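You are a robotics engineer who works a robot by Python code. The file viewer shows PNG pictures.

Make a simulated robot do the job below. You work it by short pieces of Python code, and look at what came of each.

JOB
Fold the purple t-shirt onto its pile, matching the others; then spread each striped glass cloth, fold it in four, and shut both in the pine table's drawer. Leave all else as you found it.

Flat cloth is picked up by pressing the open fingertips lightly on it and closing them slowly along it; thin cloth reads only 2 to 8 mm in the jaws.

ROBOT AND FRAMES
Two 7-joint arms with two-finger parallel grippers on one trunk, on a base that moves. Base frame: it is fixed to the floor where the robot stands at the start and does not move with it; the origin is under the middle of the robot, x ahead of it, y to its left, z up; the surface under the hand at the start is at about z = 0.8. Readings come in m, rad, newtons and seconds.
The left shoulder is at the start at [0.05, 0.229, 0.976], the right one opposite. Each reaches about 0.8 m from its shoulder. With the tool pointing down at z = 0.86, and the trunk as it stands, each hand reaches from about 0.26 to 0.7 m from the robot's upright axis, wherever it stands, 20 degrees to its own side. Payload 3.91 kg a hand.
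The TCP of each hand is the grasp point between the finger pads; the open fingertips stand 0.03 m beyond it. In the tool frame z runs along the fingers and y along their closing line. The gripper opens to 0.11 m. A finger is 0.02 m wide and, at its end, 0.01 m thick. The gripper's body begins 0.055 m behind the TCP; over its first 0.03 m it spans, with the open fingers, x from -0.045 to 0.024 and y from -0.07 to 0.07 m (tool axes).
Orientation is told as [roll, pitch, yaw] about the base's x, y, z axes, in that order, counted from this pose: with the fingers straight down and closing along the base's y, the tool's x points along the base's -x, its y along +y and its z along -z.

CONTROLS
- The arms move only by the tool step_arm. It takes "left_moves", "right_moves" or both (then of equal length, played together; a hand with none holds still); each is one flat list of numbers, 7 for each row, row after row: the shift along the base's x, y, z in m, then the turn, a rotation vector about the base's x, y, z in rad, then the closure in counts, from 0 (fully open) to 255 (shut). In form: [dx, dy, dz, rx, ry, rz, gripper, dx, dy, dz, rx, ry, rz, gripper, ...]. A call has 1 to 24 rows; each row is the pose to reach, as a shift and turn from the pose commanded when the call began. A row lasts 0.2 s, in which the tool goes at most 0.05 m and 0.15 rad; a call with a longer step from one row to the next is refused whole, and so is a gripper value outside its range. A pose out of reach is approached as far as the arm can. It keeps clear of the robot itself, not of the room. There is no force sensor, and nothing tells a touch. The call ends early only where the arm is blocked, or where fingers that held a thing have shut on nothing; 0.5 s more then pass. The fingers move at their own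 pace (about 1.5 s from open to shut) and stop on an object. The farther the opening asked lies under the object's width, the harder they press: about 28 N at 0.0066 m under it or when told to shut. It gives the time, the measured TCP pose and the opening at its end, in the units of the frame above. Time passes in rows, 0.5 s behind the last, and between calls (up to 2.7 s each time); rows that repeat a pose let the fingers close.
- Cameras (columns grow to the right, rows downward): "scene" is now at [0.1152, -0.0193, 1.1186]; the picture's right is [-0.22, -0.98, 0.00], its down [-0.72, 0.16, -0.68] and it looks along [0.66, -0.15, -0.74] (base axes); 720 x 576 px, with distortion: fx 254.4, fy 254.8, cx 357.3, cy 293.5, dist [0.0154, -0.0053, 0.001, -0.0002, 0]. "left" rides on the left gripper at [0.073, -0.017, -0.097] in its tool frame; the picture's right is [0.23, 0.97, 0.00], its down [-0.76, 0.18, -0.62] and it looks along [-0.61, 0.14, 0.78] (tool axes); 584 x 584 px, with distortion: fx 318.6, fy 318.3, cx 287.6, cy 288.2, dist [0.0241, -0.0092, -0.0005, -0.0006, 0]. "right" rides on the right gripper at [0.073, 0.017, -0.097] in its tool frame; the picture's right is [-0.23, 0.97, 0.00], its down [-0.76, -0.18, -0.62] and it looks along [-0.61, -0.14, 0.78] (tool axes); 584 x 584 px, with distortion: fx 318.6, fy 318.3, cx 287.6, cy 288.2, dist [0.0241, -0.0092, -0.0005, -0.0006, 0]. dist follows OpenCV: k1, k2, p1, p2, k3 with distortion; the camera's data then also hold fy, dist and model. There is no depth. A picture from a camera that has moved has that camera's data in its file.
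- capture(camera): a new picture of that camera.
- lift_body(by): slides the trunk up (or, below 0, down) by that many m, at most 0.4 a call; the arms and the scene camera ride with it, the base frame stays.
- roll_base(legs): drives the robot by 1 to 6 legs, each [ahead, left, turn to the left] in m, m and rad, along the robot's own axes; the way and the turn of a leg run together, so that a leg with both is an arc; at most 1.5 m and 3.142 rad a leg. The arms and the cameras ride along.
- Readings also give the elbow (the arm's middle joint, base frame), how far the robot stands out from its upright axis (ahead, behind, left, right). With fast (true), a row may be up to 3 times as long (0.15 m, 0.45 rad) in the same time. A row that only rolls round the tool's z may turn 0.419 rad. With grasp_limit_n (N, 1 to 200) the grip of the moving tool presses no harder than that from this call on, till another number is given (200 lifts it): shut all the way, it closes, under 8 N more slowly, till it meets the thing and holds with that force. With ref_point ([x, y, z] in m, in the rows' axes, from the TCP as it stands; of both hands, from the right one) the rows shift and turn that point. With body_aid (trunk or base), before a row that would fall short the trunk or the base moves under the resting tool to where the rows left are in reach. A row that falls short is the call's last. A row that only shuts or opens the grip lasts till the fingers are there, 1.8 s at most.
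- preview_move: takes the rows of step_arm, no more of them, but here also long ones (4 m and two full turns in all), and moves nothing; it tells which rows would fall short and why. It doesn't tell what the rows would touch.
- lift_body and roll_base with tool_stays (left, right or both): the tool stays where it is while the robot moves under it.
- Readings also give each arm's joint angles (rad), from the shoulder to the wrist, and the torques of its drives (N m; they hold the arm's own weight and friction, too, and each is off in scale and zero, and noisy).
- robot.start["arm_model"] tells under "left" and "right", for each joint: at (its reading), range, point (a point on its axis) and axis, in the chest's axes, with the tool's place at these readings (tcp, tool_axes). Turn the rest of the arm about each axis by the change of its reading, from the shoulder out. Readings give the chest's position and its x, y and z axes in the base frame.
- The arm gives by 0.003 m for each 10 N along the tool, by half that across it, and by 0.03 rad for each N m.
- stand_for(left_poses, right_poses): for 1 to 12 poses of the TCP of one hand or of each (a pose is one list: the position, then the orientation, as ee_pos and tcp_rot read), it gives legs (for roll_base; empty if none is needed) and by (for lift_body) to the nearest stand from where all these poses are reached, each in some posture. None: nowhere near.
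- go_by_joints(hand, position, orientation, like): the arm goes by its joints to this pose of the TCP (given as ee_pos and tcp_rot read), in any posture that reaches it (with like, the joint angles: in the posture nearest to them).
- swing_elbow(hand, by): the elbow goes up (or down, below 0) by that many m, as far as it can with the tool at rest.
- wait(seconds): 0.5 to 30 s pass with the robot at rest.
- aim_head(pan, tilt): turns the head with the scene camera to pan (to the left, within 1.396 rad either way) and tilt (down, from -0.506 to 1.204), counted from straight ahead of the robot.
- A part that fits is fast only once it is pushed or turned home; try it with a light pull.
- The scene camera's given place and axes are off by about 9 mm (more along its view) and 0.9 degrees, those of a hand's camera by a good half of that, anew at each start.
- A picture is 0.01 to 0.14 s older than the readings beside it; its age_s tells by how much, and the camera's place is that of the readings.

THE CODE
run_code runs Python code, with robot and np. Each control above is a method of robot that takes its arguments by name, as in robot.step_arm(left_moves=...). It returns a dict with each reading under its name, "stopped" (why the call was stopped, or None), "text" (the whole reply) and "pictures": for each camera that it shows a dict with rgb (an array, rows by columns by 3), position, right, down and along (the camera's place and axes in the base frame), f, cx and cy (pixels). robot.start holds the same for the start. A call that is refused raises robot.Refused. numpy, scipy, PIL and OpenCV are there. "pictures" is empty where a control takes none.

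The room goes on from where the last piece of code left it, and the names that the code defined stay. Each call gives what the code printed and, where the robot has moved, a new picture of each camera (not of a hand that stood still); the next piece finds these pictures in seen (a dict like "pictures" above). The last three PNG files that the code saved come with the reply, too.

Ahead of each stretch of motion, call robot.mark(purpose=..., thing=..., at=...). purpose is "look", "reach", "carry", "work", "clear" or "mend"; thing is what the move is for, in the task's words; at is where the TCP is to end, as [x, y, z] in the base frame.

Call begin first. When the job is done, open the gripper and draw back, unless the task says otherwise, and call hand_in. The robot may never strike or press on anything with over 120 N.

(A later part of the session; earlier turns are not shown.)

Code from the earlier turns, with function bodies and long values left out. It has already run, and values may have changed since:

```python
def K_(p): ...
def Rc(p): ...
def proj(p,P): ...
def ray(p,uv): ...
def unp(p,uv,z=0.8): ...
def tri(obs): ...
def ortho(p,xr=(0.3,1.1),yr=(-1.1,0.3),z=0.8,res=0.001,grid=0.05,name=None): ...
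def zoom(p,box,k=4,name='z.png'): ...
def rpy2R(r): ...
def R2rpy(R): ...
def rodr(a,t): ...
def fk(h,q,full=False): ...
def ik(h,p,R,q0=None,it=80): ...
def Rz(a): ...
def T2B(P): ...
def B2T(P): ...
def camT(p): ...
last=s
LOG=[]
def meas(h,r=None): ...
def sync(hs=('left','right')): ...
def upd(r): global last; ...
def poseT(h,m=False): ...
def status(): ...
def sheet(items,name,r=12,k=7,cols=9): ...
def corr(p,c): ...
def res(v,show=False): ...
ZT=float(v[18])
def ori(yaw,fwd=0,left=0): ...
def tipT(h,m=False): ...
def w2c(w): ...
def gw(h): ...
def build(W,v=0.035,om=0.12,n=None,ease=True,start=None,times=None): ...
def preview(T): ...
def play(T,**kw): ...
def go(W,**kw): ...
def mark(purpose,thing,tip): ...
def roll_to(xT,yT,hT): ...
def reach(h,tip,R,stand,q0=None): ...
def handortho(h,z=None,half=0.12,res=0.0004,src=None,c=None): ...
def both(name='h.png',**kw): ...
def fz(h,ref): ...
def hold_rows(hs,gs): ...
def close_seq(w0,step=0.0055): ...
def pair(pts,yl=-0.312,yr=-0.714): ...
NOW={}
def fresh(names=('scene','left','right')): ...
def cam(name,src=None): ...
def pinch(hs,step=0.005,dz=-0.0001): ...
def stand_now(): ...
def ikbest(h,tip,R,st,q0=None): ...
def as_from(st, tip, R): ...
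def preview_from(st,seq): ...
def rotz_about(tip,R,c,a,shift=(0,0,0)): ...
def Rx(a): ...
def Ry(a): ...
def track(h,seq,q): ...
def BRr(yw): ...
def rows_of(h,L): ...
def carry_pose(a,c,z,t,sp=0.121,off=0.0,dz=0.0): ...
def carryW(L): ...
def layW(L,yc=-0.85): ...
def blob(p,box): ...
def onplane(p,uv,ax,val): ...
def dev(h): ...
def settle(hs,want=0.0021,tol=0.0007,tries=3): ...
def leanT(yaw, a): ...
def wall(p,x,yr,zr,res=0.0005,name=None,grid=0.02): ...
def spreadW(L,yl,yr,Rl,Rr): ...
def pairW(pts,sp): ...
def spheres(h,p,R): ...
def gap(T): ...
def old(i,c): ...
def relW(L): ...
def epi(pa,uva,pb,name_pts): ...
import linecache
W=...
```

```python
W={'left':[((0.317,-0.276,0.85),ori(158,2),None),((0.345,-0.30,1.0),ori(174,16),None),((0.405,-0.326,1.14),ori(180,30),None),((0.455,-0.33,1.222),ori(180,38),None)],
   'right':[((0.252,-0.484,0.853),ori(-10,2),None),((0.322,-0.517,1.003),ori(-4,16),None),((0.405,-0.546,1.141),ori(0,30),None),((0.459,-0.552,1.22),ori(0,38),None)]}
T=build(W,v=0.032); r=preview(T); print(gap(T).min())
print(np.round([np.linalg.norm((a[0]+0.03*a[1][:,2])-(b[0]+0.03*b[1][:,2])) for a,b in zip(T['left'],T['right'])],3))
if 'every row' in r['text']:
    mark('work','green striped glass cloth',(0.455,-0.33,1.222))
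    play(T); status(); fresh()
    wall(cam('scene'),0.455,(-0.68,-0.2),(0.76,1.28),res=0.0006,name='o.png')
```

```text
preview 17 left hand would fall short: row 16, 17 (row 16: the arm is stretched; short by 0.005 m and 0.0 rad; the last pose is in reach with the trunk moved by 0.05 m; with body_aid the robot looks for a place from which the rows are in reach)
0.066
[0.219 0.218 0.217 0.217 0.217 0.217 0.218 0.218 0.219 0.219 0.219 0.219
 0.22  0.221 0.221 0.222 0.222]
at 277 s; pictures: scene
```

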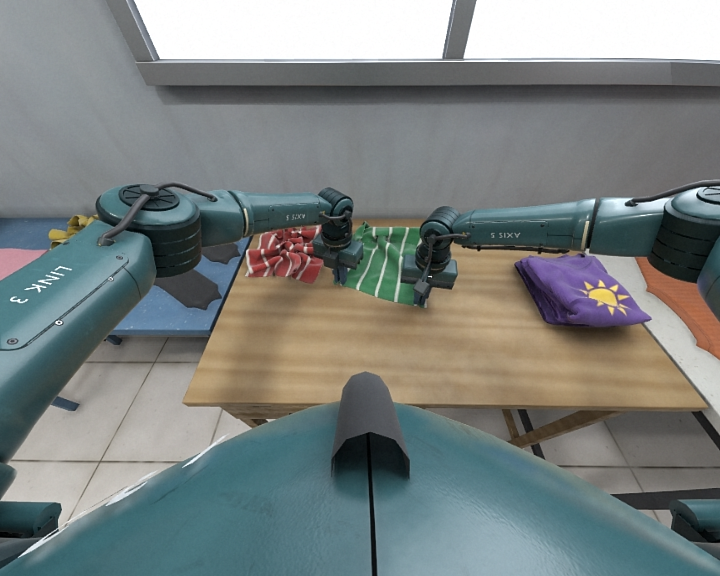

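```python
W={'left':[((0.317,-0.276,0.85),ori(158,2),None),((0.345,-0.30,1.0),ori(174,17),None),((0.405,-0.324,1.14),ori(180,33),None),((0.455,-0.328,1.222),ori(180,44),None)],
   'right':[((0.252,-0.484,0.853),ori(-10,2),None),((0.322,-0.517,1.003),ori(-4,17),None),((0.405,-0.544,1.141),ori(0,33),None),((0.459,-0.55,1.22),ori(0,44),None)]}
T=build(W,v=0.032); r=preview(T); print(gap(T).min())
if 'every row' in r['text']:
    mark('work','green striped glass cloth',(0.455,-0.328,1.222))
    play(T); status(); fresh()
    wall(cam('scene'),0.455,(-0.68,-0.2),(0.76,1.28),res=0.0006,name='o.png')
```

```text
preview 17 every row is in reach
0.066
left T pos [ 0.4333 -0.3309  1.2427] rpy [0.009 0.764 3.14 ] d(mm) [-0.9 -2.9 -0.9] w 0.0024 q [ 2.04 -0.13 -1.82  0.55 -1.55  1.21  0.71] elb [ 0.07 -0.16  1.3 ]
right T pos [ 0.4376 -0.5476  1.2427] rpy [ 0.007 -0.764  0.006] d(mm) [-0.6  2.4  1.1] w 0.0024 q [ 2.02  0.46 -1.69  0.97 -1.66  1.19 -2.6 ] elb [ 0.05 -0.68  1.29]
base T [-0.261 -0.33 ] -0.003 chest z 1.1676 t 280.5
at 281 s; pictures: scene, right, left, o.png
```

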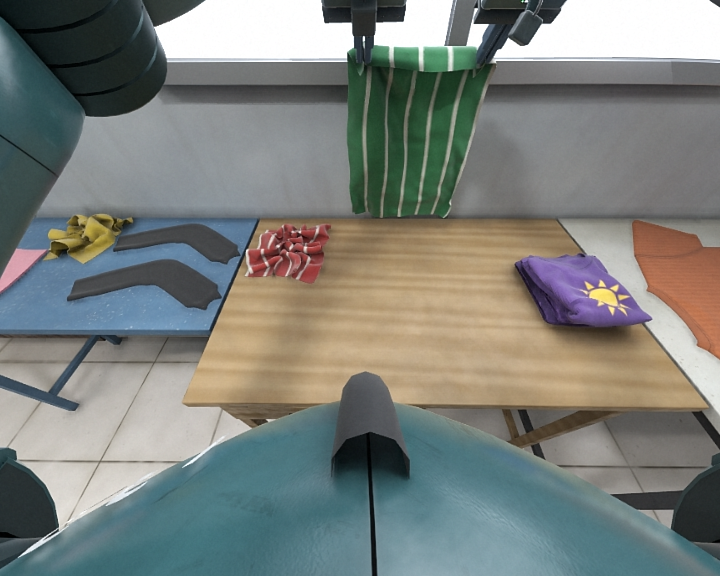

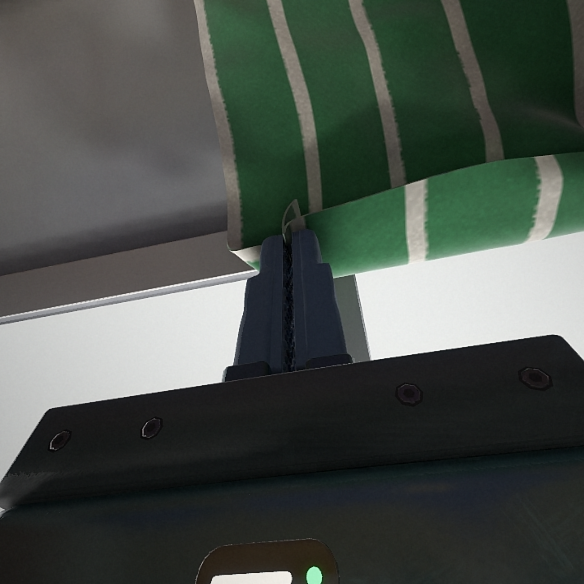

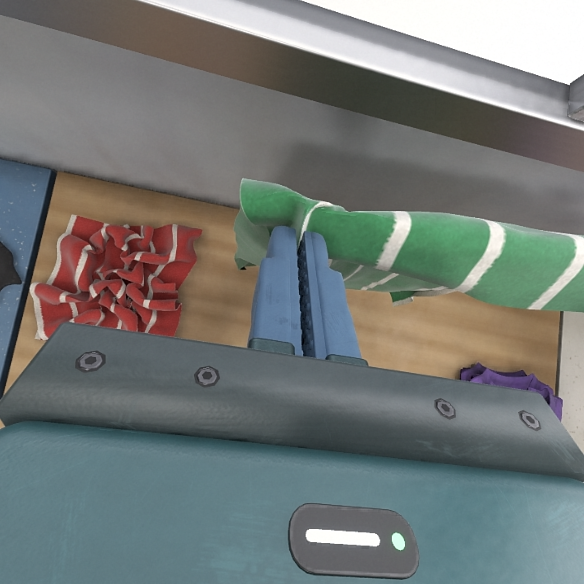

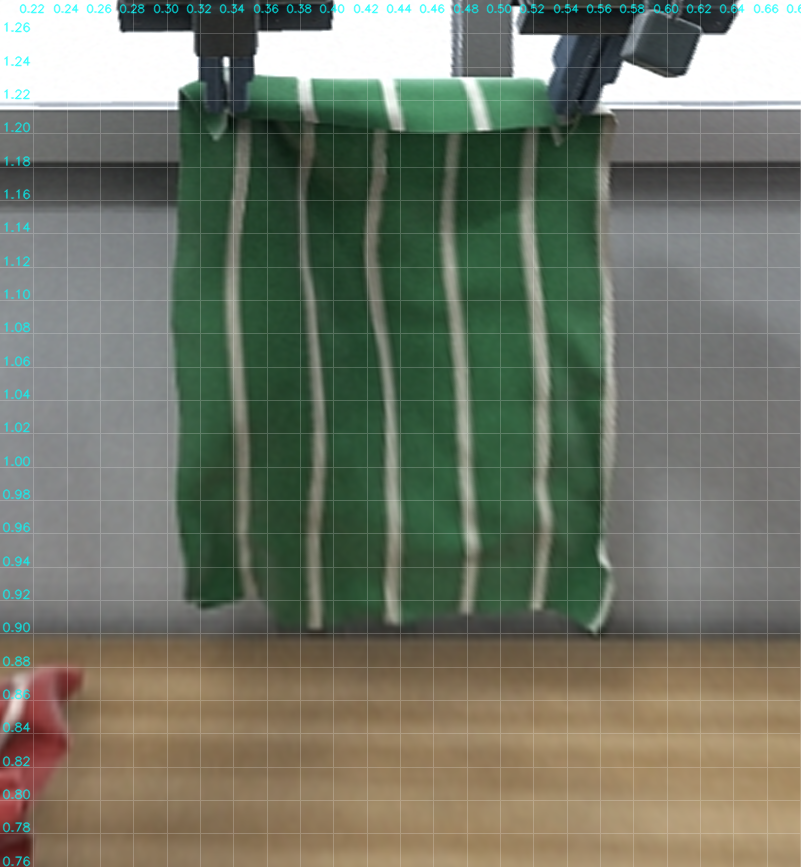

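```python
ims=[robot.capture(camera='scene')['pictures']['scene'] for i in range(6)]
p=dict(ims[0]); p['rgb']=np.mean([i['rgb'] for i in ims],axis=0).astype(np.uint8)
zoom(p,(340,160,470,230),10,'z.png')
zoom(NOW['left'],(210,170,450,320),5,'z2.png')
```

```text
at 283 s; pictures: z.png, z2.png
```

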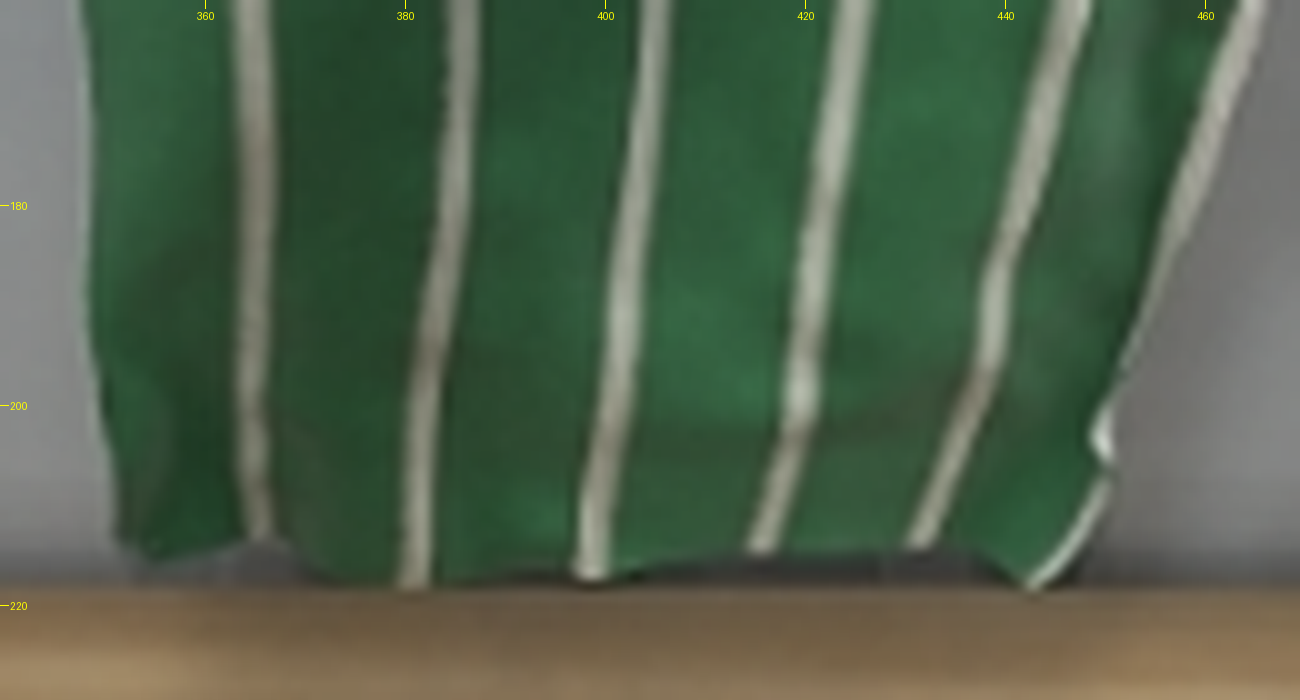

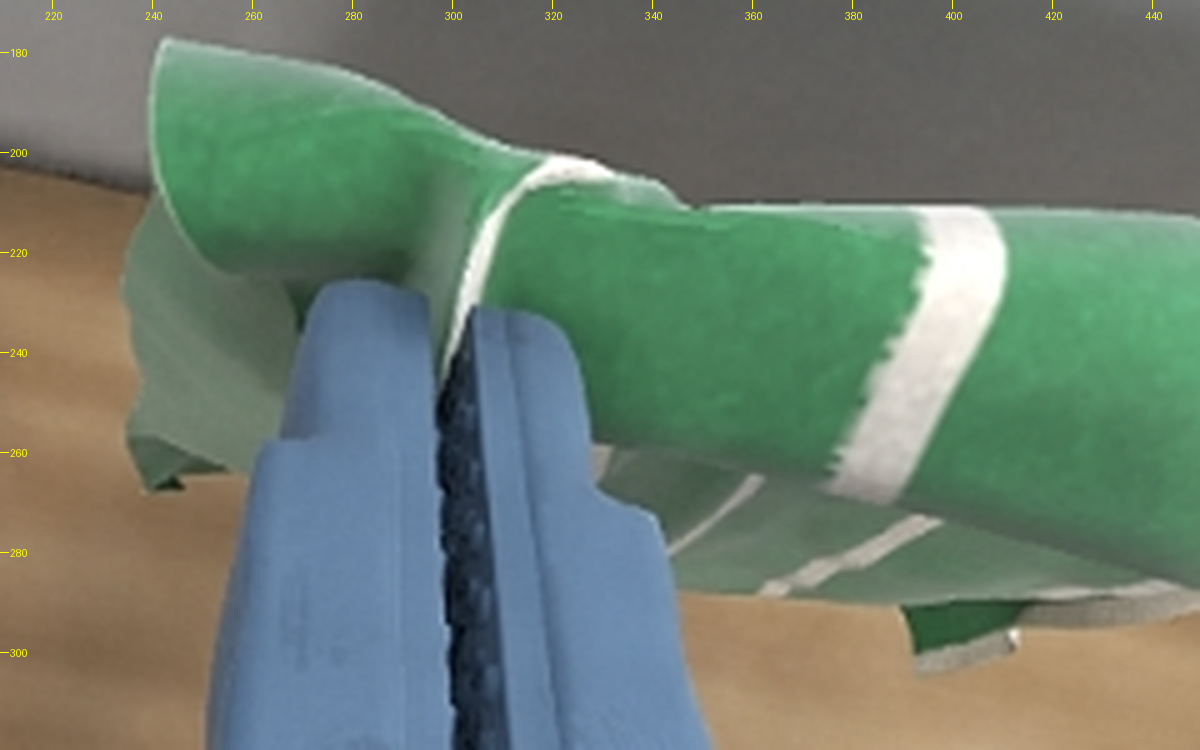

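```python
fresh()
a=NOW['scene']['rgb'].astype(float); fresh(); b=NOW['scene']['rgb'].astype(float)
print(np.abs(a-b)[40:220,340:500].mean(), np.abs(a-b)[240:380,340:500].mean())
wall(cam('scene'),0.48,(-0.68,-0.2),(0.76,1.28),res=0.0006,name='o.png')
zoom(NOW['left'],(210,170,450,320),5,'z2.png')
zoom(NOW['scene'],(335,30,505,230),5,'z.png')
```

```text
1.3096875 1.3383482142857144
at 283 s; pictures: o.png, z2.png, z.png
```

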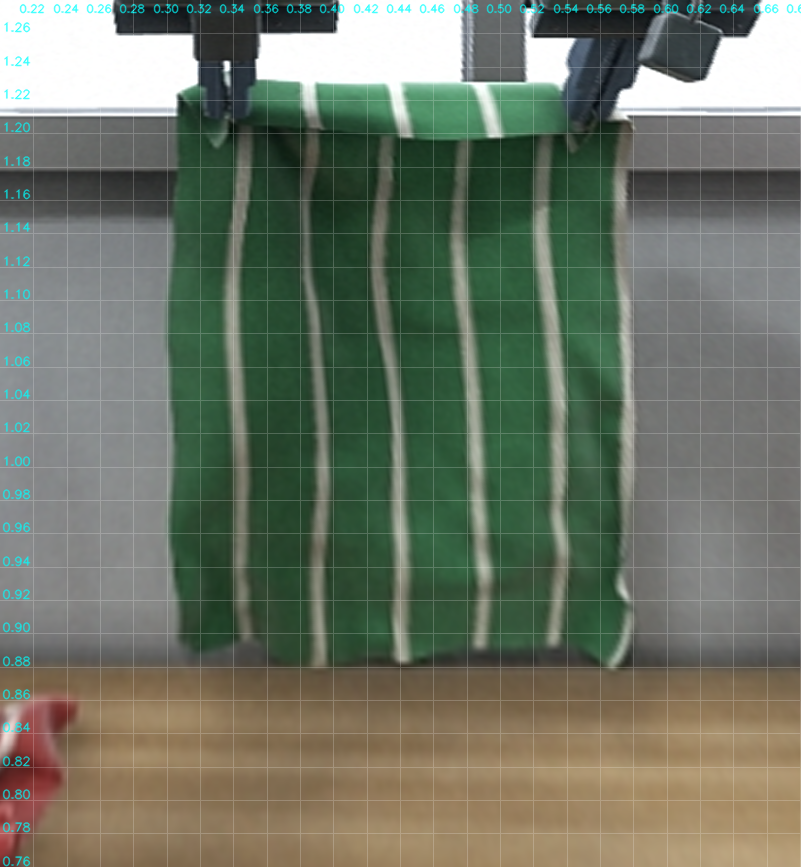

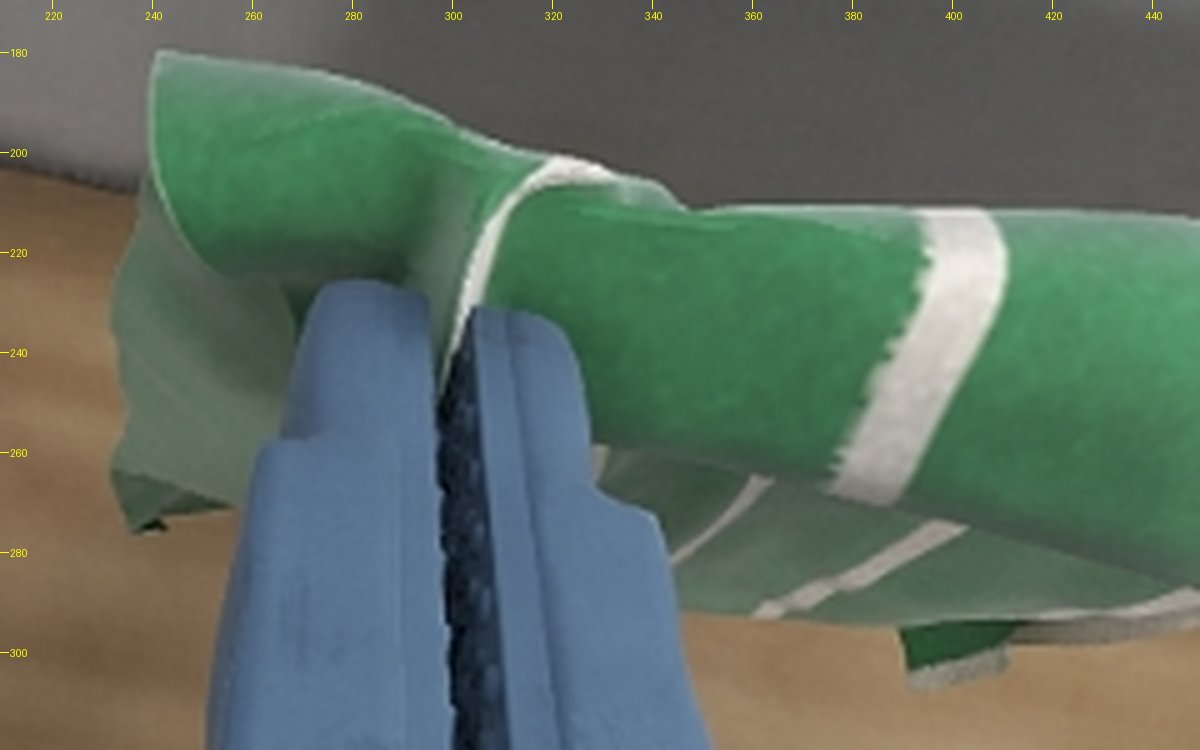

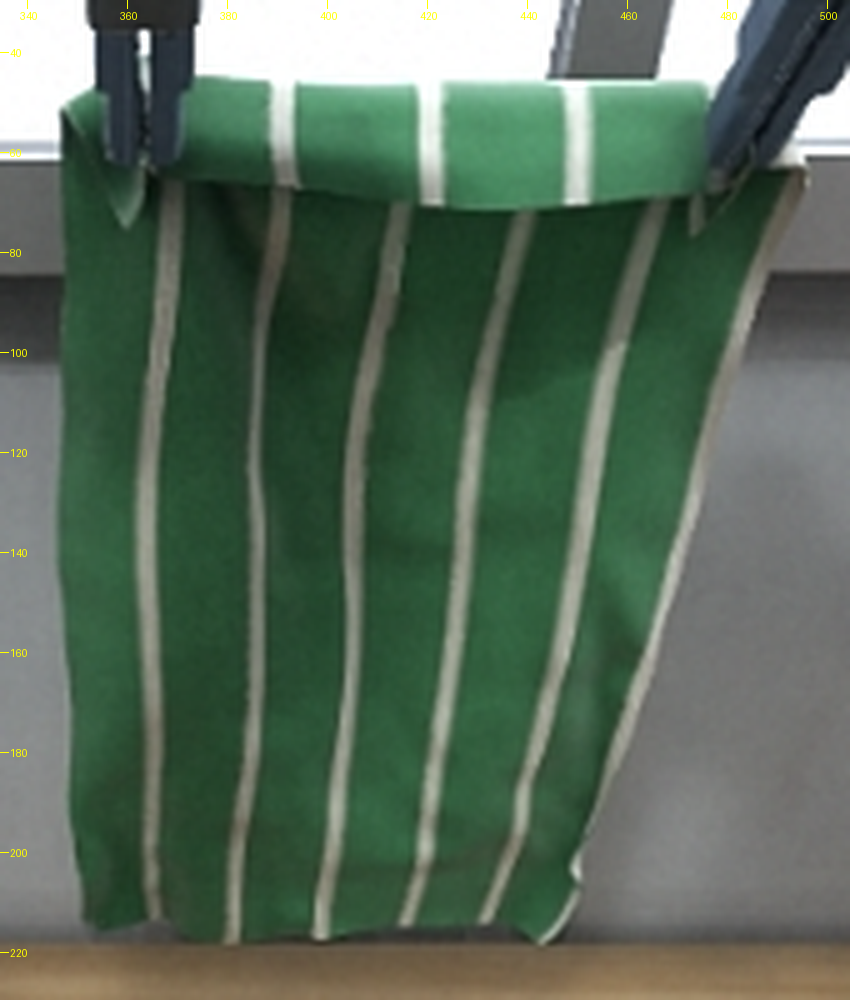

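```python
def layW(L,yl,yr,Rl,Rr,dx=0.003):
    return {'left':[((x,yl,z),Ry(-f)@Rl,None) for x,z,f in L],'right':[((x+dx,yr,z+0.002),Ry(-f)@Rr,None) for x,z,f in L]}
L=[(0.478,1.185,50),(0.482,1.15,50),(0.44,1.118,45),(0.36,1.07,36),(0.27,1.0,26),(0.18,0.92,15),(0.105,0.852,6),(0.06,0.815,1),(0.05,0.804,0)]
T=build(layW(L,-0.33,-0.548,ori(180),ori(0)),v=0.026); r=preview(T); print(gap(T).min())
if 'every row' in r['text']:
    mark('work','green striped glass cloth',(0.05,-0.33,0.804))
    play(T); status(); fresh()
    ortho(cam('scene'),xr=(-0.02,0.56),yr=(-0.68,-0.18),z=ZT+.002,res=.0006,name='o.png')
    both(z=ZT+.002,half=0.09,res=0.0003)
```

```text
preview 26 every row is in reach
0.068
left T pos [ 0.0503 -0.3326  0.8346] rpy [1.40e-02 2.00e-03 3.14e+00] d(mm) [ 0.3 -2.6  0.6] w 0.0024 q [ 1.67  0.11 -2.15  1.96 -1.71  1.    1.86] elb [ 0.1  -0.08  1.19]
right T pos [ 0.0535 -0.5453  0.8371] rpy [0.008 0.    0.006] d(mm) [0.5 2.7 1.1] w 0.0024 q [ 1.59  0.98 -2.15  2.25 -1.94  1.13 -1.79] elb [-0.02 -0.81  1.16]
base T [-0.261 -0.33 ] -0.003 chest z 1.1672 t 288.7
at 289 s; pictures: scene, right, left, o.png, h.png
```

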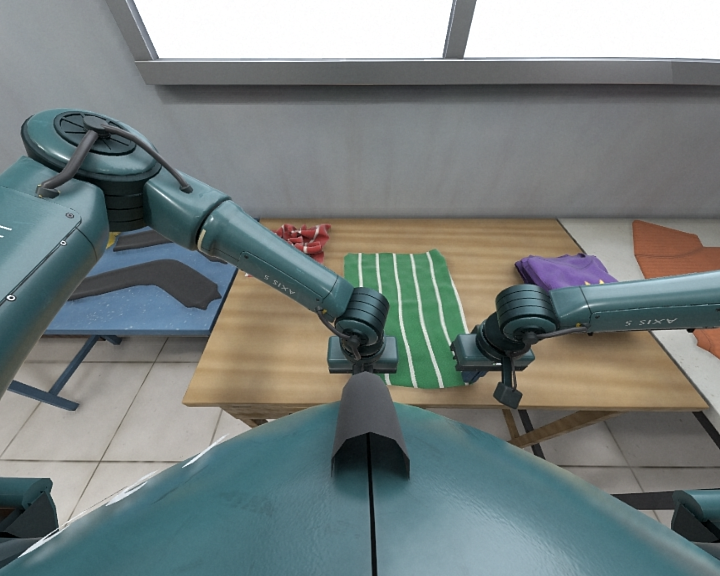

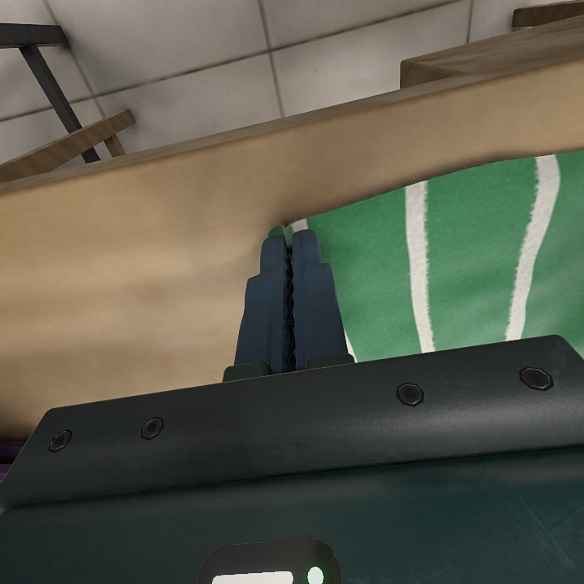

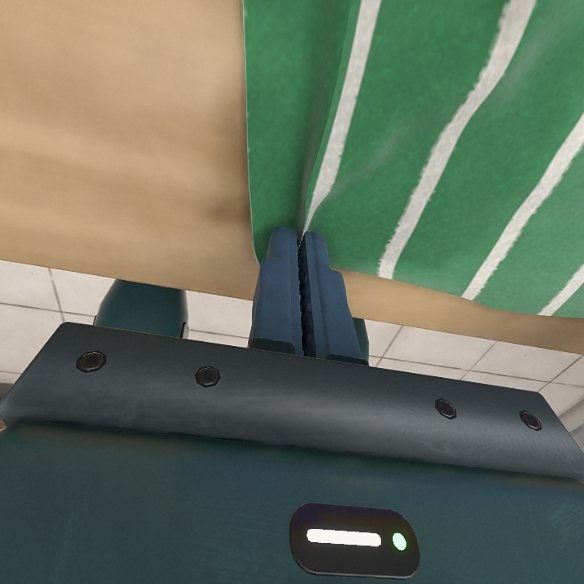

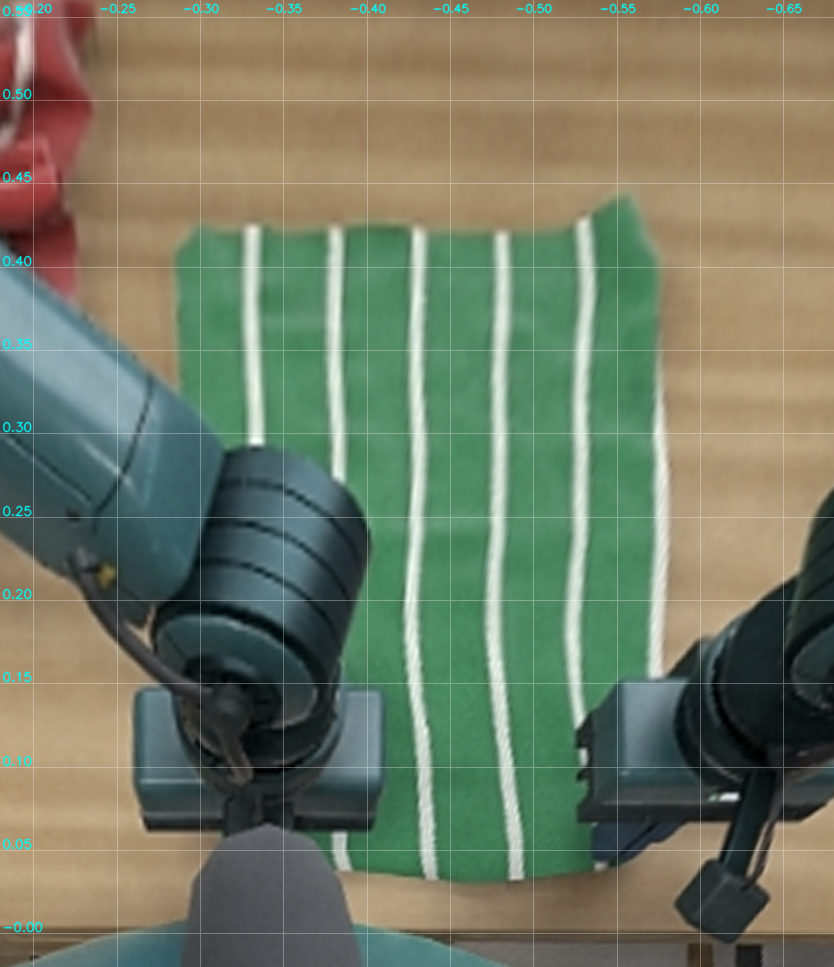

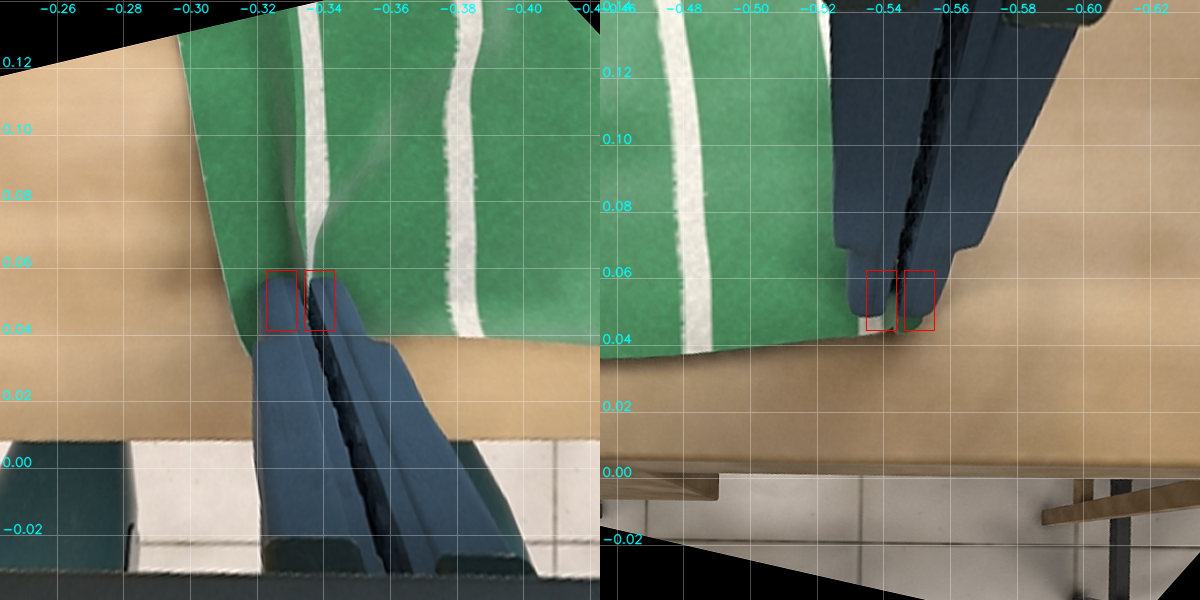

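```python
mark('clear','green striped glass cloth',(0.055,-0.312,0.85))
W={'left':[((0.05,-0.331,0.8000),None,None),((0.05,-0.312,0.8000),None,0.04),((0.05,-0.312,0.802),None,0.04),((0.056,-0.312,0.84),None,0.042),((0.145,-0.303,0.875),ori(135),0.046),((0.231,-0.299,0.828),ori(90),0.046)],
   'right':[((0.053,-0.547,0.8033),None,None),((0.053,-0.566,0.8033),None,0.04),((0.053,-0.566,0.805),None,0.04),((0.059,-0.567,0.843),None,0.042),((0.147,-0.575,0.878),ori(-45),0.046),((0.231,-0.575,0.831),ori(-90),0.046)]}
T=build(W,v=0.035,om=0.14,times=[1.5,6,1.5,1.5,0,0]); r=preview(T); print(gap(T).min())
if 'every row' in r['text']:
    n=12
    play({h:L[:n] for h,L in T.items()})
    mark('reach','green striped glass cloth',(0.231,-0.299,0.80))
    play({h:L[n:] for h,L in T.items()})
status(); fresh(); both(z=ZT+.002,half=0.09,res=0.0003)
ortho(cam('scene'),xr=(-0.02,0.48),yr=(-0.68,-0.18),z=ZT+.002,res=.0005,name='o.png')
```

```text
preview 24 every row is in reach
0.054
left T pos [ 0.231  -0.2995  0.8572] rpy [ 0.003 -0.002  1.571] d(mm) [-0.  -0.5 -0.8] w 0.0464 q [ 1.6   0.2  -2.01  1.37 -1.44  1.15 -0.43] elb [ 0.1  -0.06  1.17]
right T pos [ 0.2312 -0.5741  0.8614] rpy [ 0.004 -0.003 -1.568] d(mm) [0.2 0.9 0.4] w 0.0456 q [ 1.61  0.77 -2.    1.59 -1.55  1.17 -0.76] elb [ 0.03 -0.76  1.17]
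base T [-0.261 -0.33 ] -0.003 chest z 1.1676 t 295.0
at 295 s; pictures: scene, right, left, h.png, o.png
```

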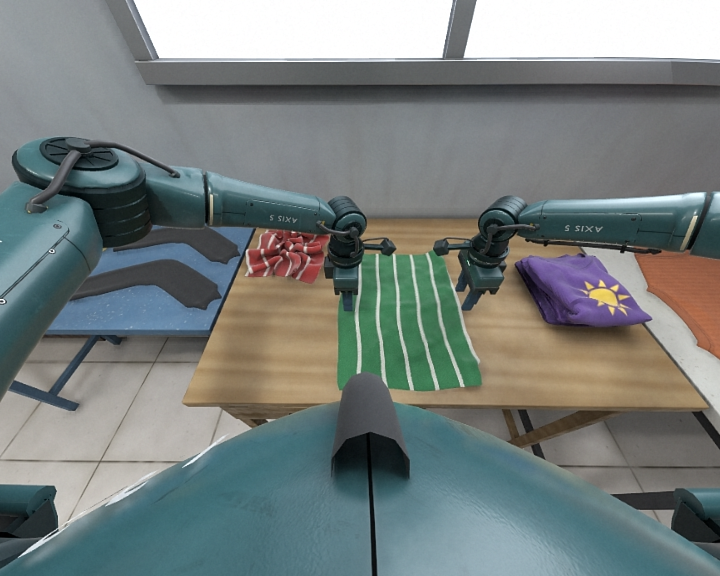

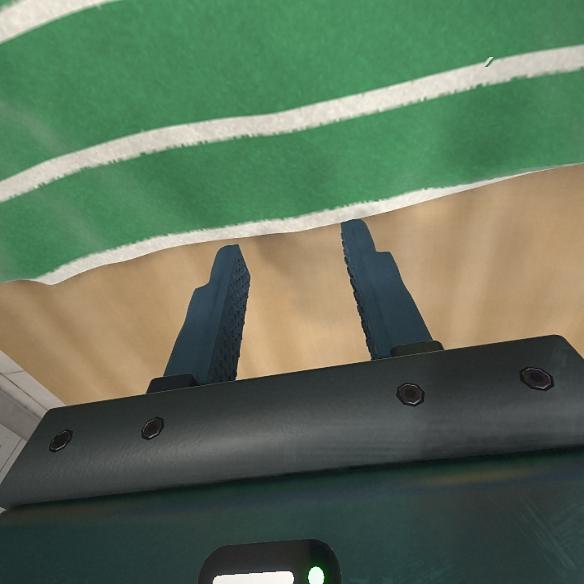

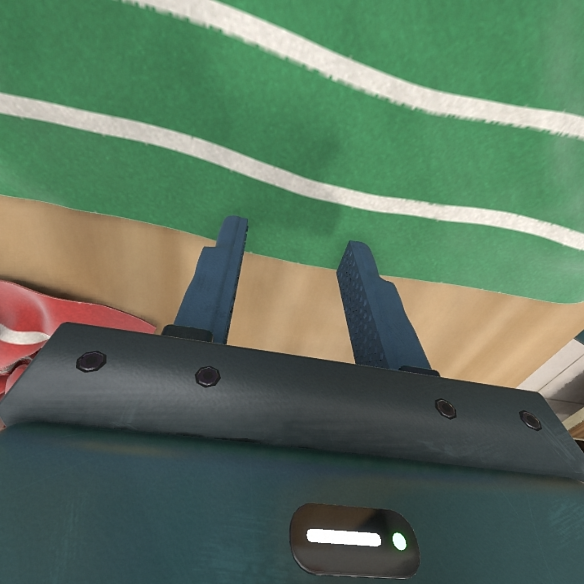

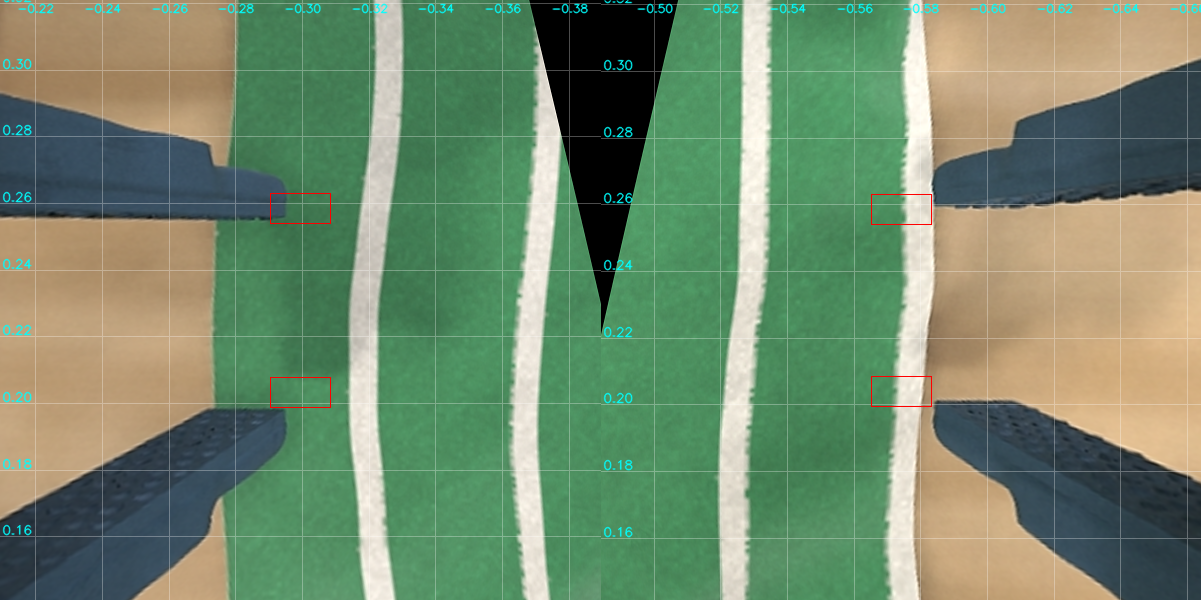

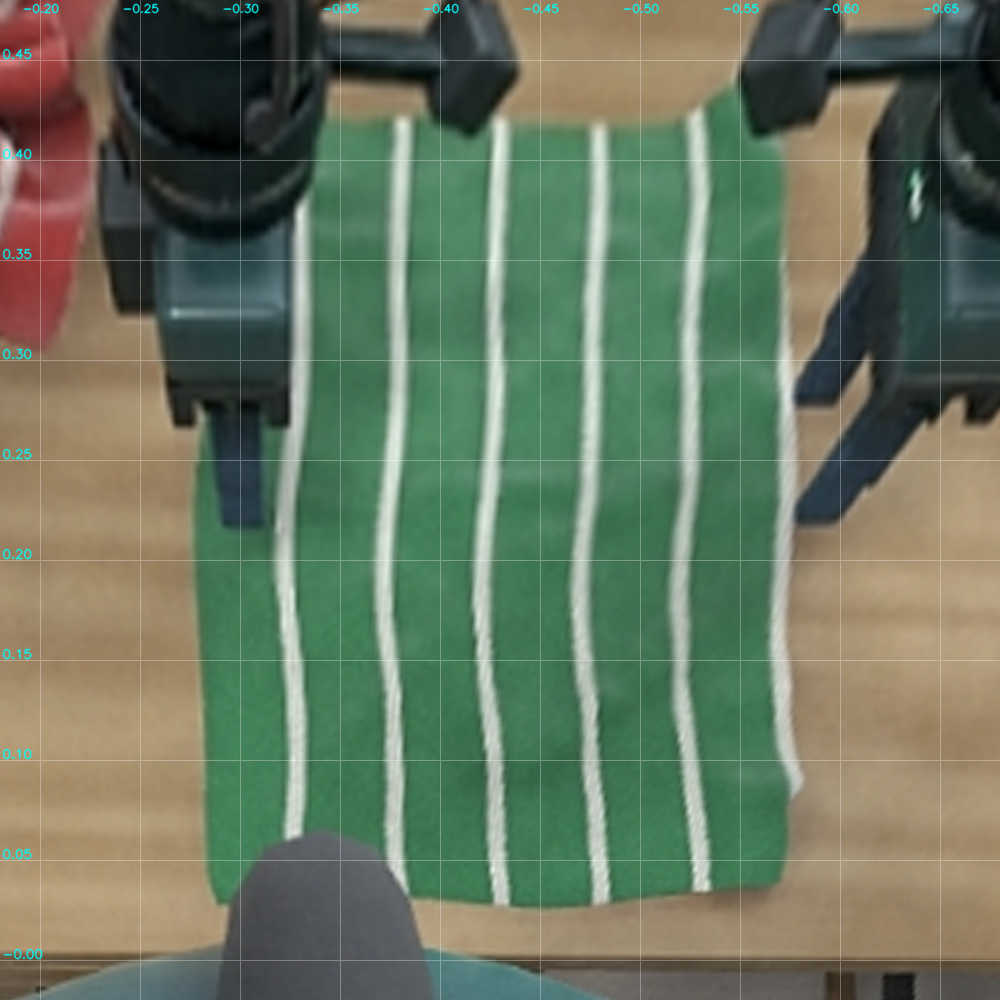

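```python
W={'left':[((0.229,-0.287,0.809),None,None),((0.229,-0.287,0.7970),None,None)],
   'right':[((0.231,-0.571,0.812),None,None),((0.231,-0.571,0.8012),None,None)]}
go(W,v=0.014)
settle(['left','right'],want=0.003,tol=0.0011)
mark('work','green striped glass cloth',(0.33,-0.26,1.0))
pinch(['left','right'],step=0.004); status()
if min(last['left_grip_width'],last['right_grip_width'])>0.0015:
    W=pairW([(0.232,-0.429,0.84,2),(0.262,-0.42,0.93,13),(0.325,-0.402,1.002,26)],0.282)
    T=build(W,v=0.027); r=preview(T)
    if 'every row' in r['text']: play(T); status()
fresh(); wall(cam('scene'),0.33,(-0.62,-0.18),(0.76,1.08),res=0.0005,name='o.png')
```

```text
dev {'left': np.float64(3.1), 'right': np.float64(3.3)}
left T pos [ 0.2298 -0.2876  0.8298] rpy [-0.003  0.003  1.574] d(mm) [ 0.8 -0.6  3.7] w 0.0036 q [ 1.55  0.22 -2.04  1.36 -1.49  1.1  -0.43] elb [ 0.1  -0.05  1.15]
right T pos [ 0.232  -0.5701  0.8342] rpy [ 0.005  0.002 -1.567] d(mm) [1.  0.9 3.9] w 0.0044 q [ 1.55  0.74 -2.    1.54 -1.58  1.12 -0.76] elb [ 0.03 -0.75  1.15]
base T [-0.261 -0.33 ] -0.003 chest z 1.1677 t 304.9
preview 11 every row is in reach
left T pos [ 0.3115 -0.2615  1.0286] rpy [-4.570e-01  1.000e-03  1.573e+00] d(mm) [-0.3 -0.5 -0.4] w 0.0024 q [ 1.94  0.35 -1.98  1.54 -1.65  1.13 -0.34] elb [ 0.07 -0.01  1.27]
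right T pos [ 0.3124 -0.5422  1.0324] rpy [ 0.457 -0.002 -1.572] d(mm) [0.5 0.8 0.4] w 0.0024 q [ 1.88  0.75 -1.88  1.67 -1.73  1.17 -0.61] elb [ 0.02 -0.76  1.23]
base T [-0.261 -0.33 ] -0.003 chest z 1.1674 t 307.7
at 308 s; pictures: scene, right, left, o.png
```

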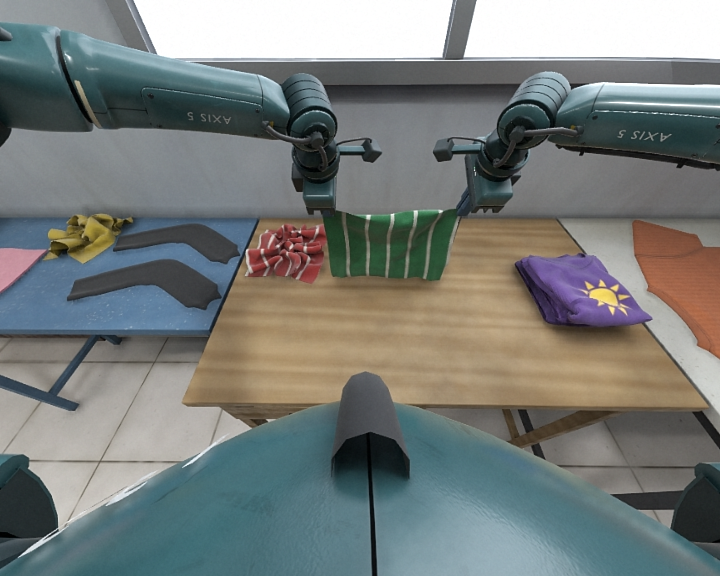

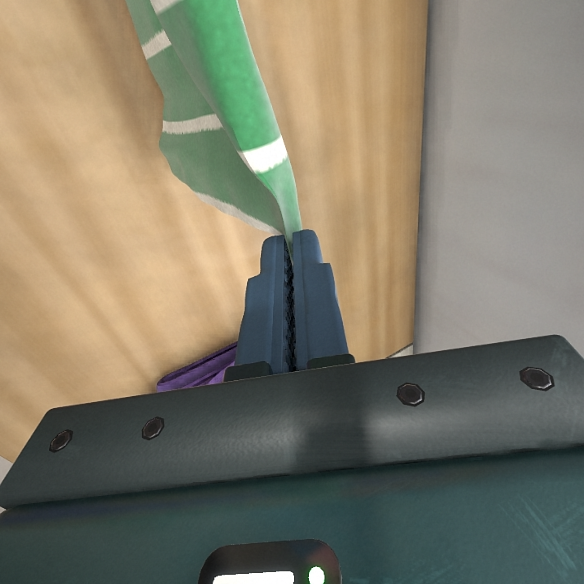

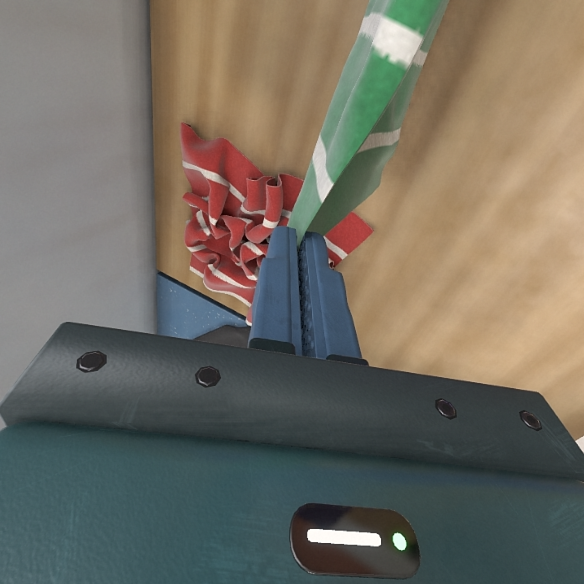

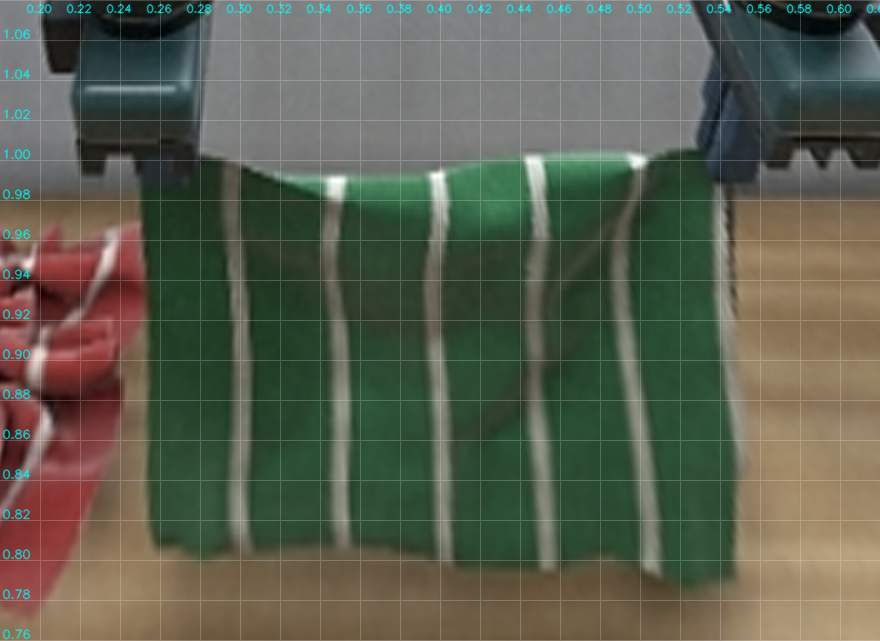

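```python
fresh()
S=cam('scene')
def wpt(y,z,x=0.33): return proj(S,np.array([x,y,z]))
for (y,z),uv,c in (((-0.507,0.794),(162,128),'right'),((-0.455,0.795),(143,52),'right'),((-0.547,0.79),(160,146),'right'),((-0.30,0.804),(401,135),'left'),((-0.257,0.807),(378,190),'left')):
    print(tri([(S,wpt(y,z)),(cam(c),uv)]))
zoom(NOW['right'],(110,0,330,260),4,'z.png'); zoom(NOW['left'],(270,0,470,260),4,'z2.png')
```

```text
(array([ 0.31069202, -0.50249046,  0.81441267]), [0.002746687122721638, 0.0027466871227214943])
(array([ 0.32129158, -0.45401653,  0.80383568]), [0.0013620987189230489, 0.0013620987189230567])
(array([ 0.29935202, -0.52351139,  0.82513335]), [0.008381645319663266, 0.00838164531966319])
(array([ 0.31667751, -0.29704379,  0.81918273]), [0.003754703834634156, 0.003754703834634048])
(array([ 0.31479852, -0.25345546,  0.82616724]), [0.006301646201028446, 0.0063016462010284])
at 310 s; pictures: z.png, z2.png
```

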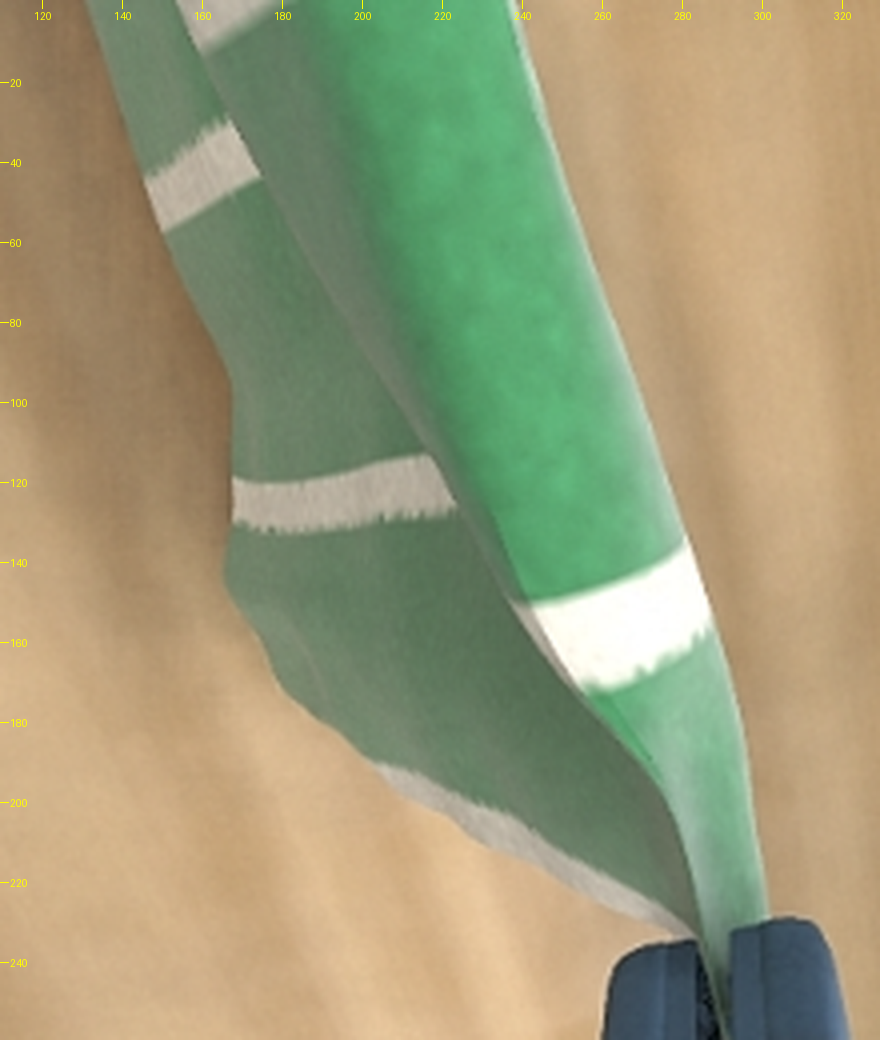

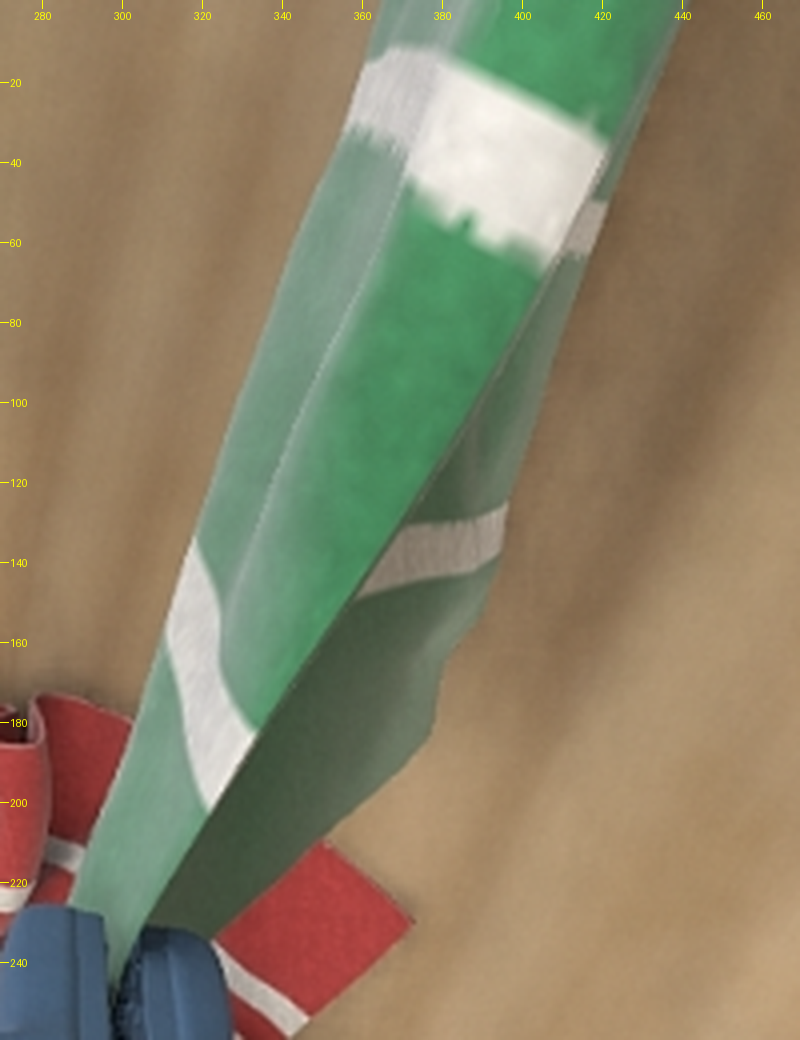

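```python
T=build(pairW([(0.31,-0.402,0.988,27),(0.262,-0.402,0.96,27),(0.19,-0.402,0.905,27),(0.12,-0.402,0.843,26),(0.086,-0.402,0.809,25)],0.285),v=0.021); r=preview(T)
if 'every row' in r['text']:
    mark('work','green striped glass cloth',(0.086,-0.26,0.809))
    play(T)
status(); fresh(); both(z=ZT+.002,half=0.09,res=0.0003)
ortho(cam('scene'),xr=(-0.02,0.40),yr=(-0.63,-0.15),z=ZT+.002,res=.0005,name='o.png')
```

```text
preview 17 every row is in reach
left T pos [ 0.0732 -0.2598  0.8353] rpy [-0.435  0.     1.571] d(mm) [-0.2 -0.3 -0.9] w 0.0024 q [ 1.64  0.28 -2.26  2.24 -2.38  1.26  0.66] elb [ 0.09 -0.03  1.17]
right T pos [ 0.0733 -0.5436  0.8395] rpy [ 0.438  0.    -1.573] d(mm) [-0.1  0.9  0.3] w 0.0024 q [ 1.48  1.03 -2.18  2.42 -2.62  1.19  0.13] elb [-0.04 -0.81  1.14]
base T [-0.261 -0.33 ] -0.003 chest z 1.1642 t 313.9
at 314 s; pictures: scene, right, left, h.png, o.png
```

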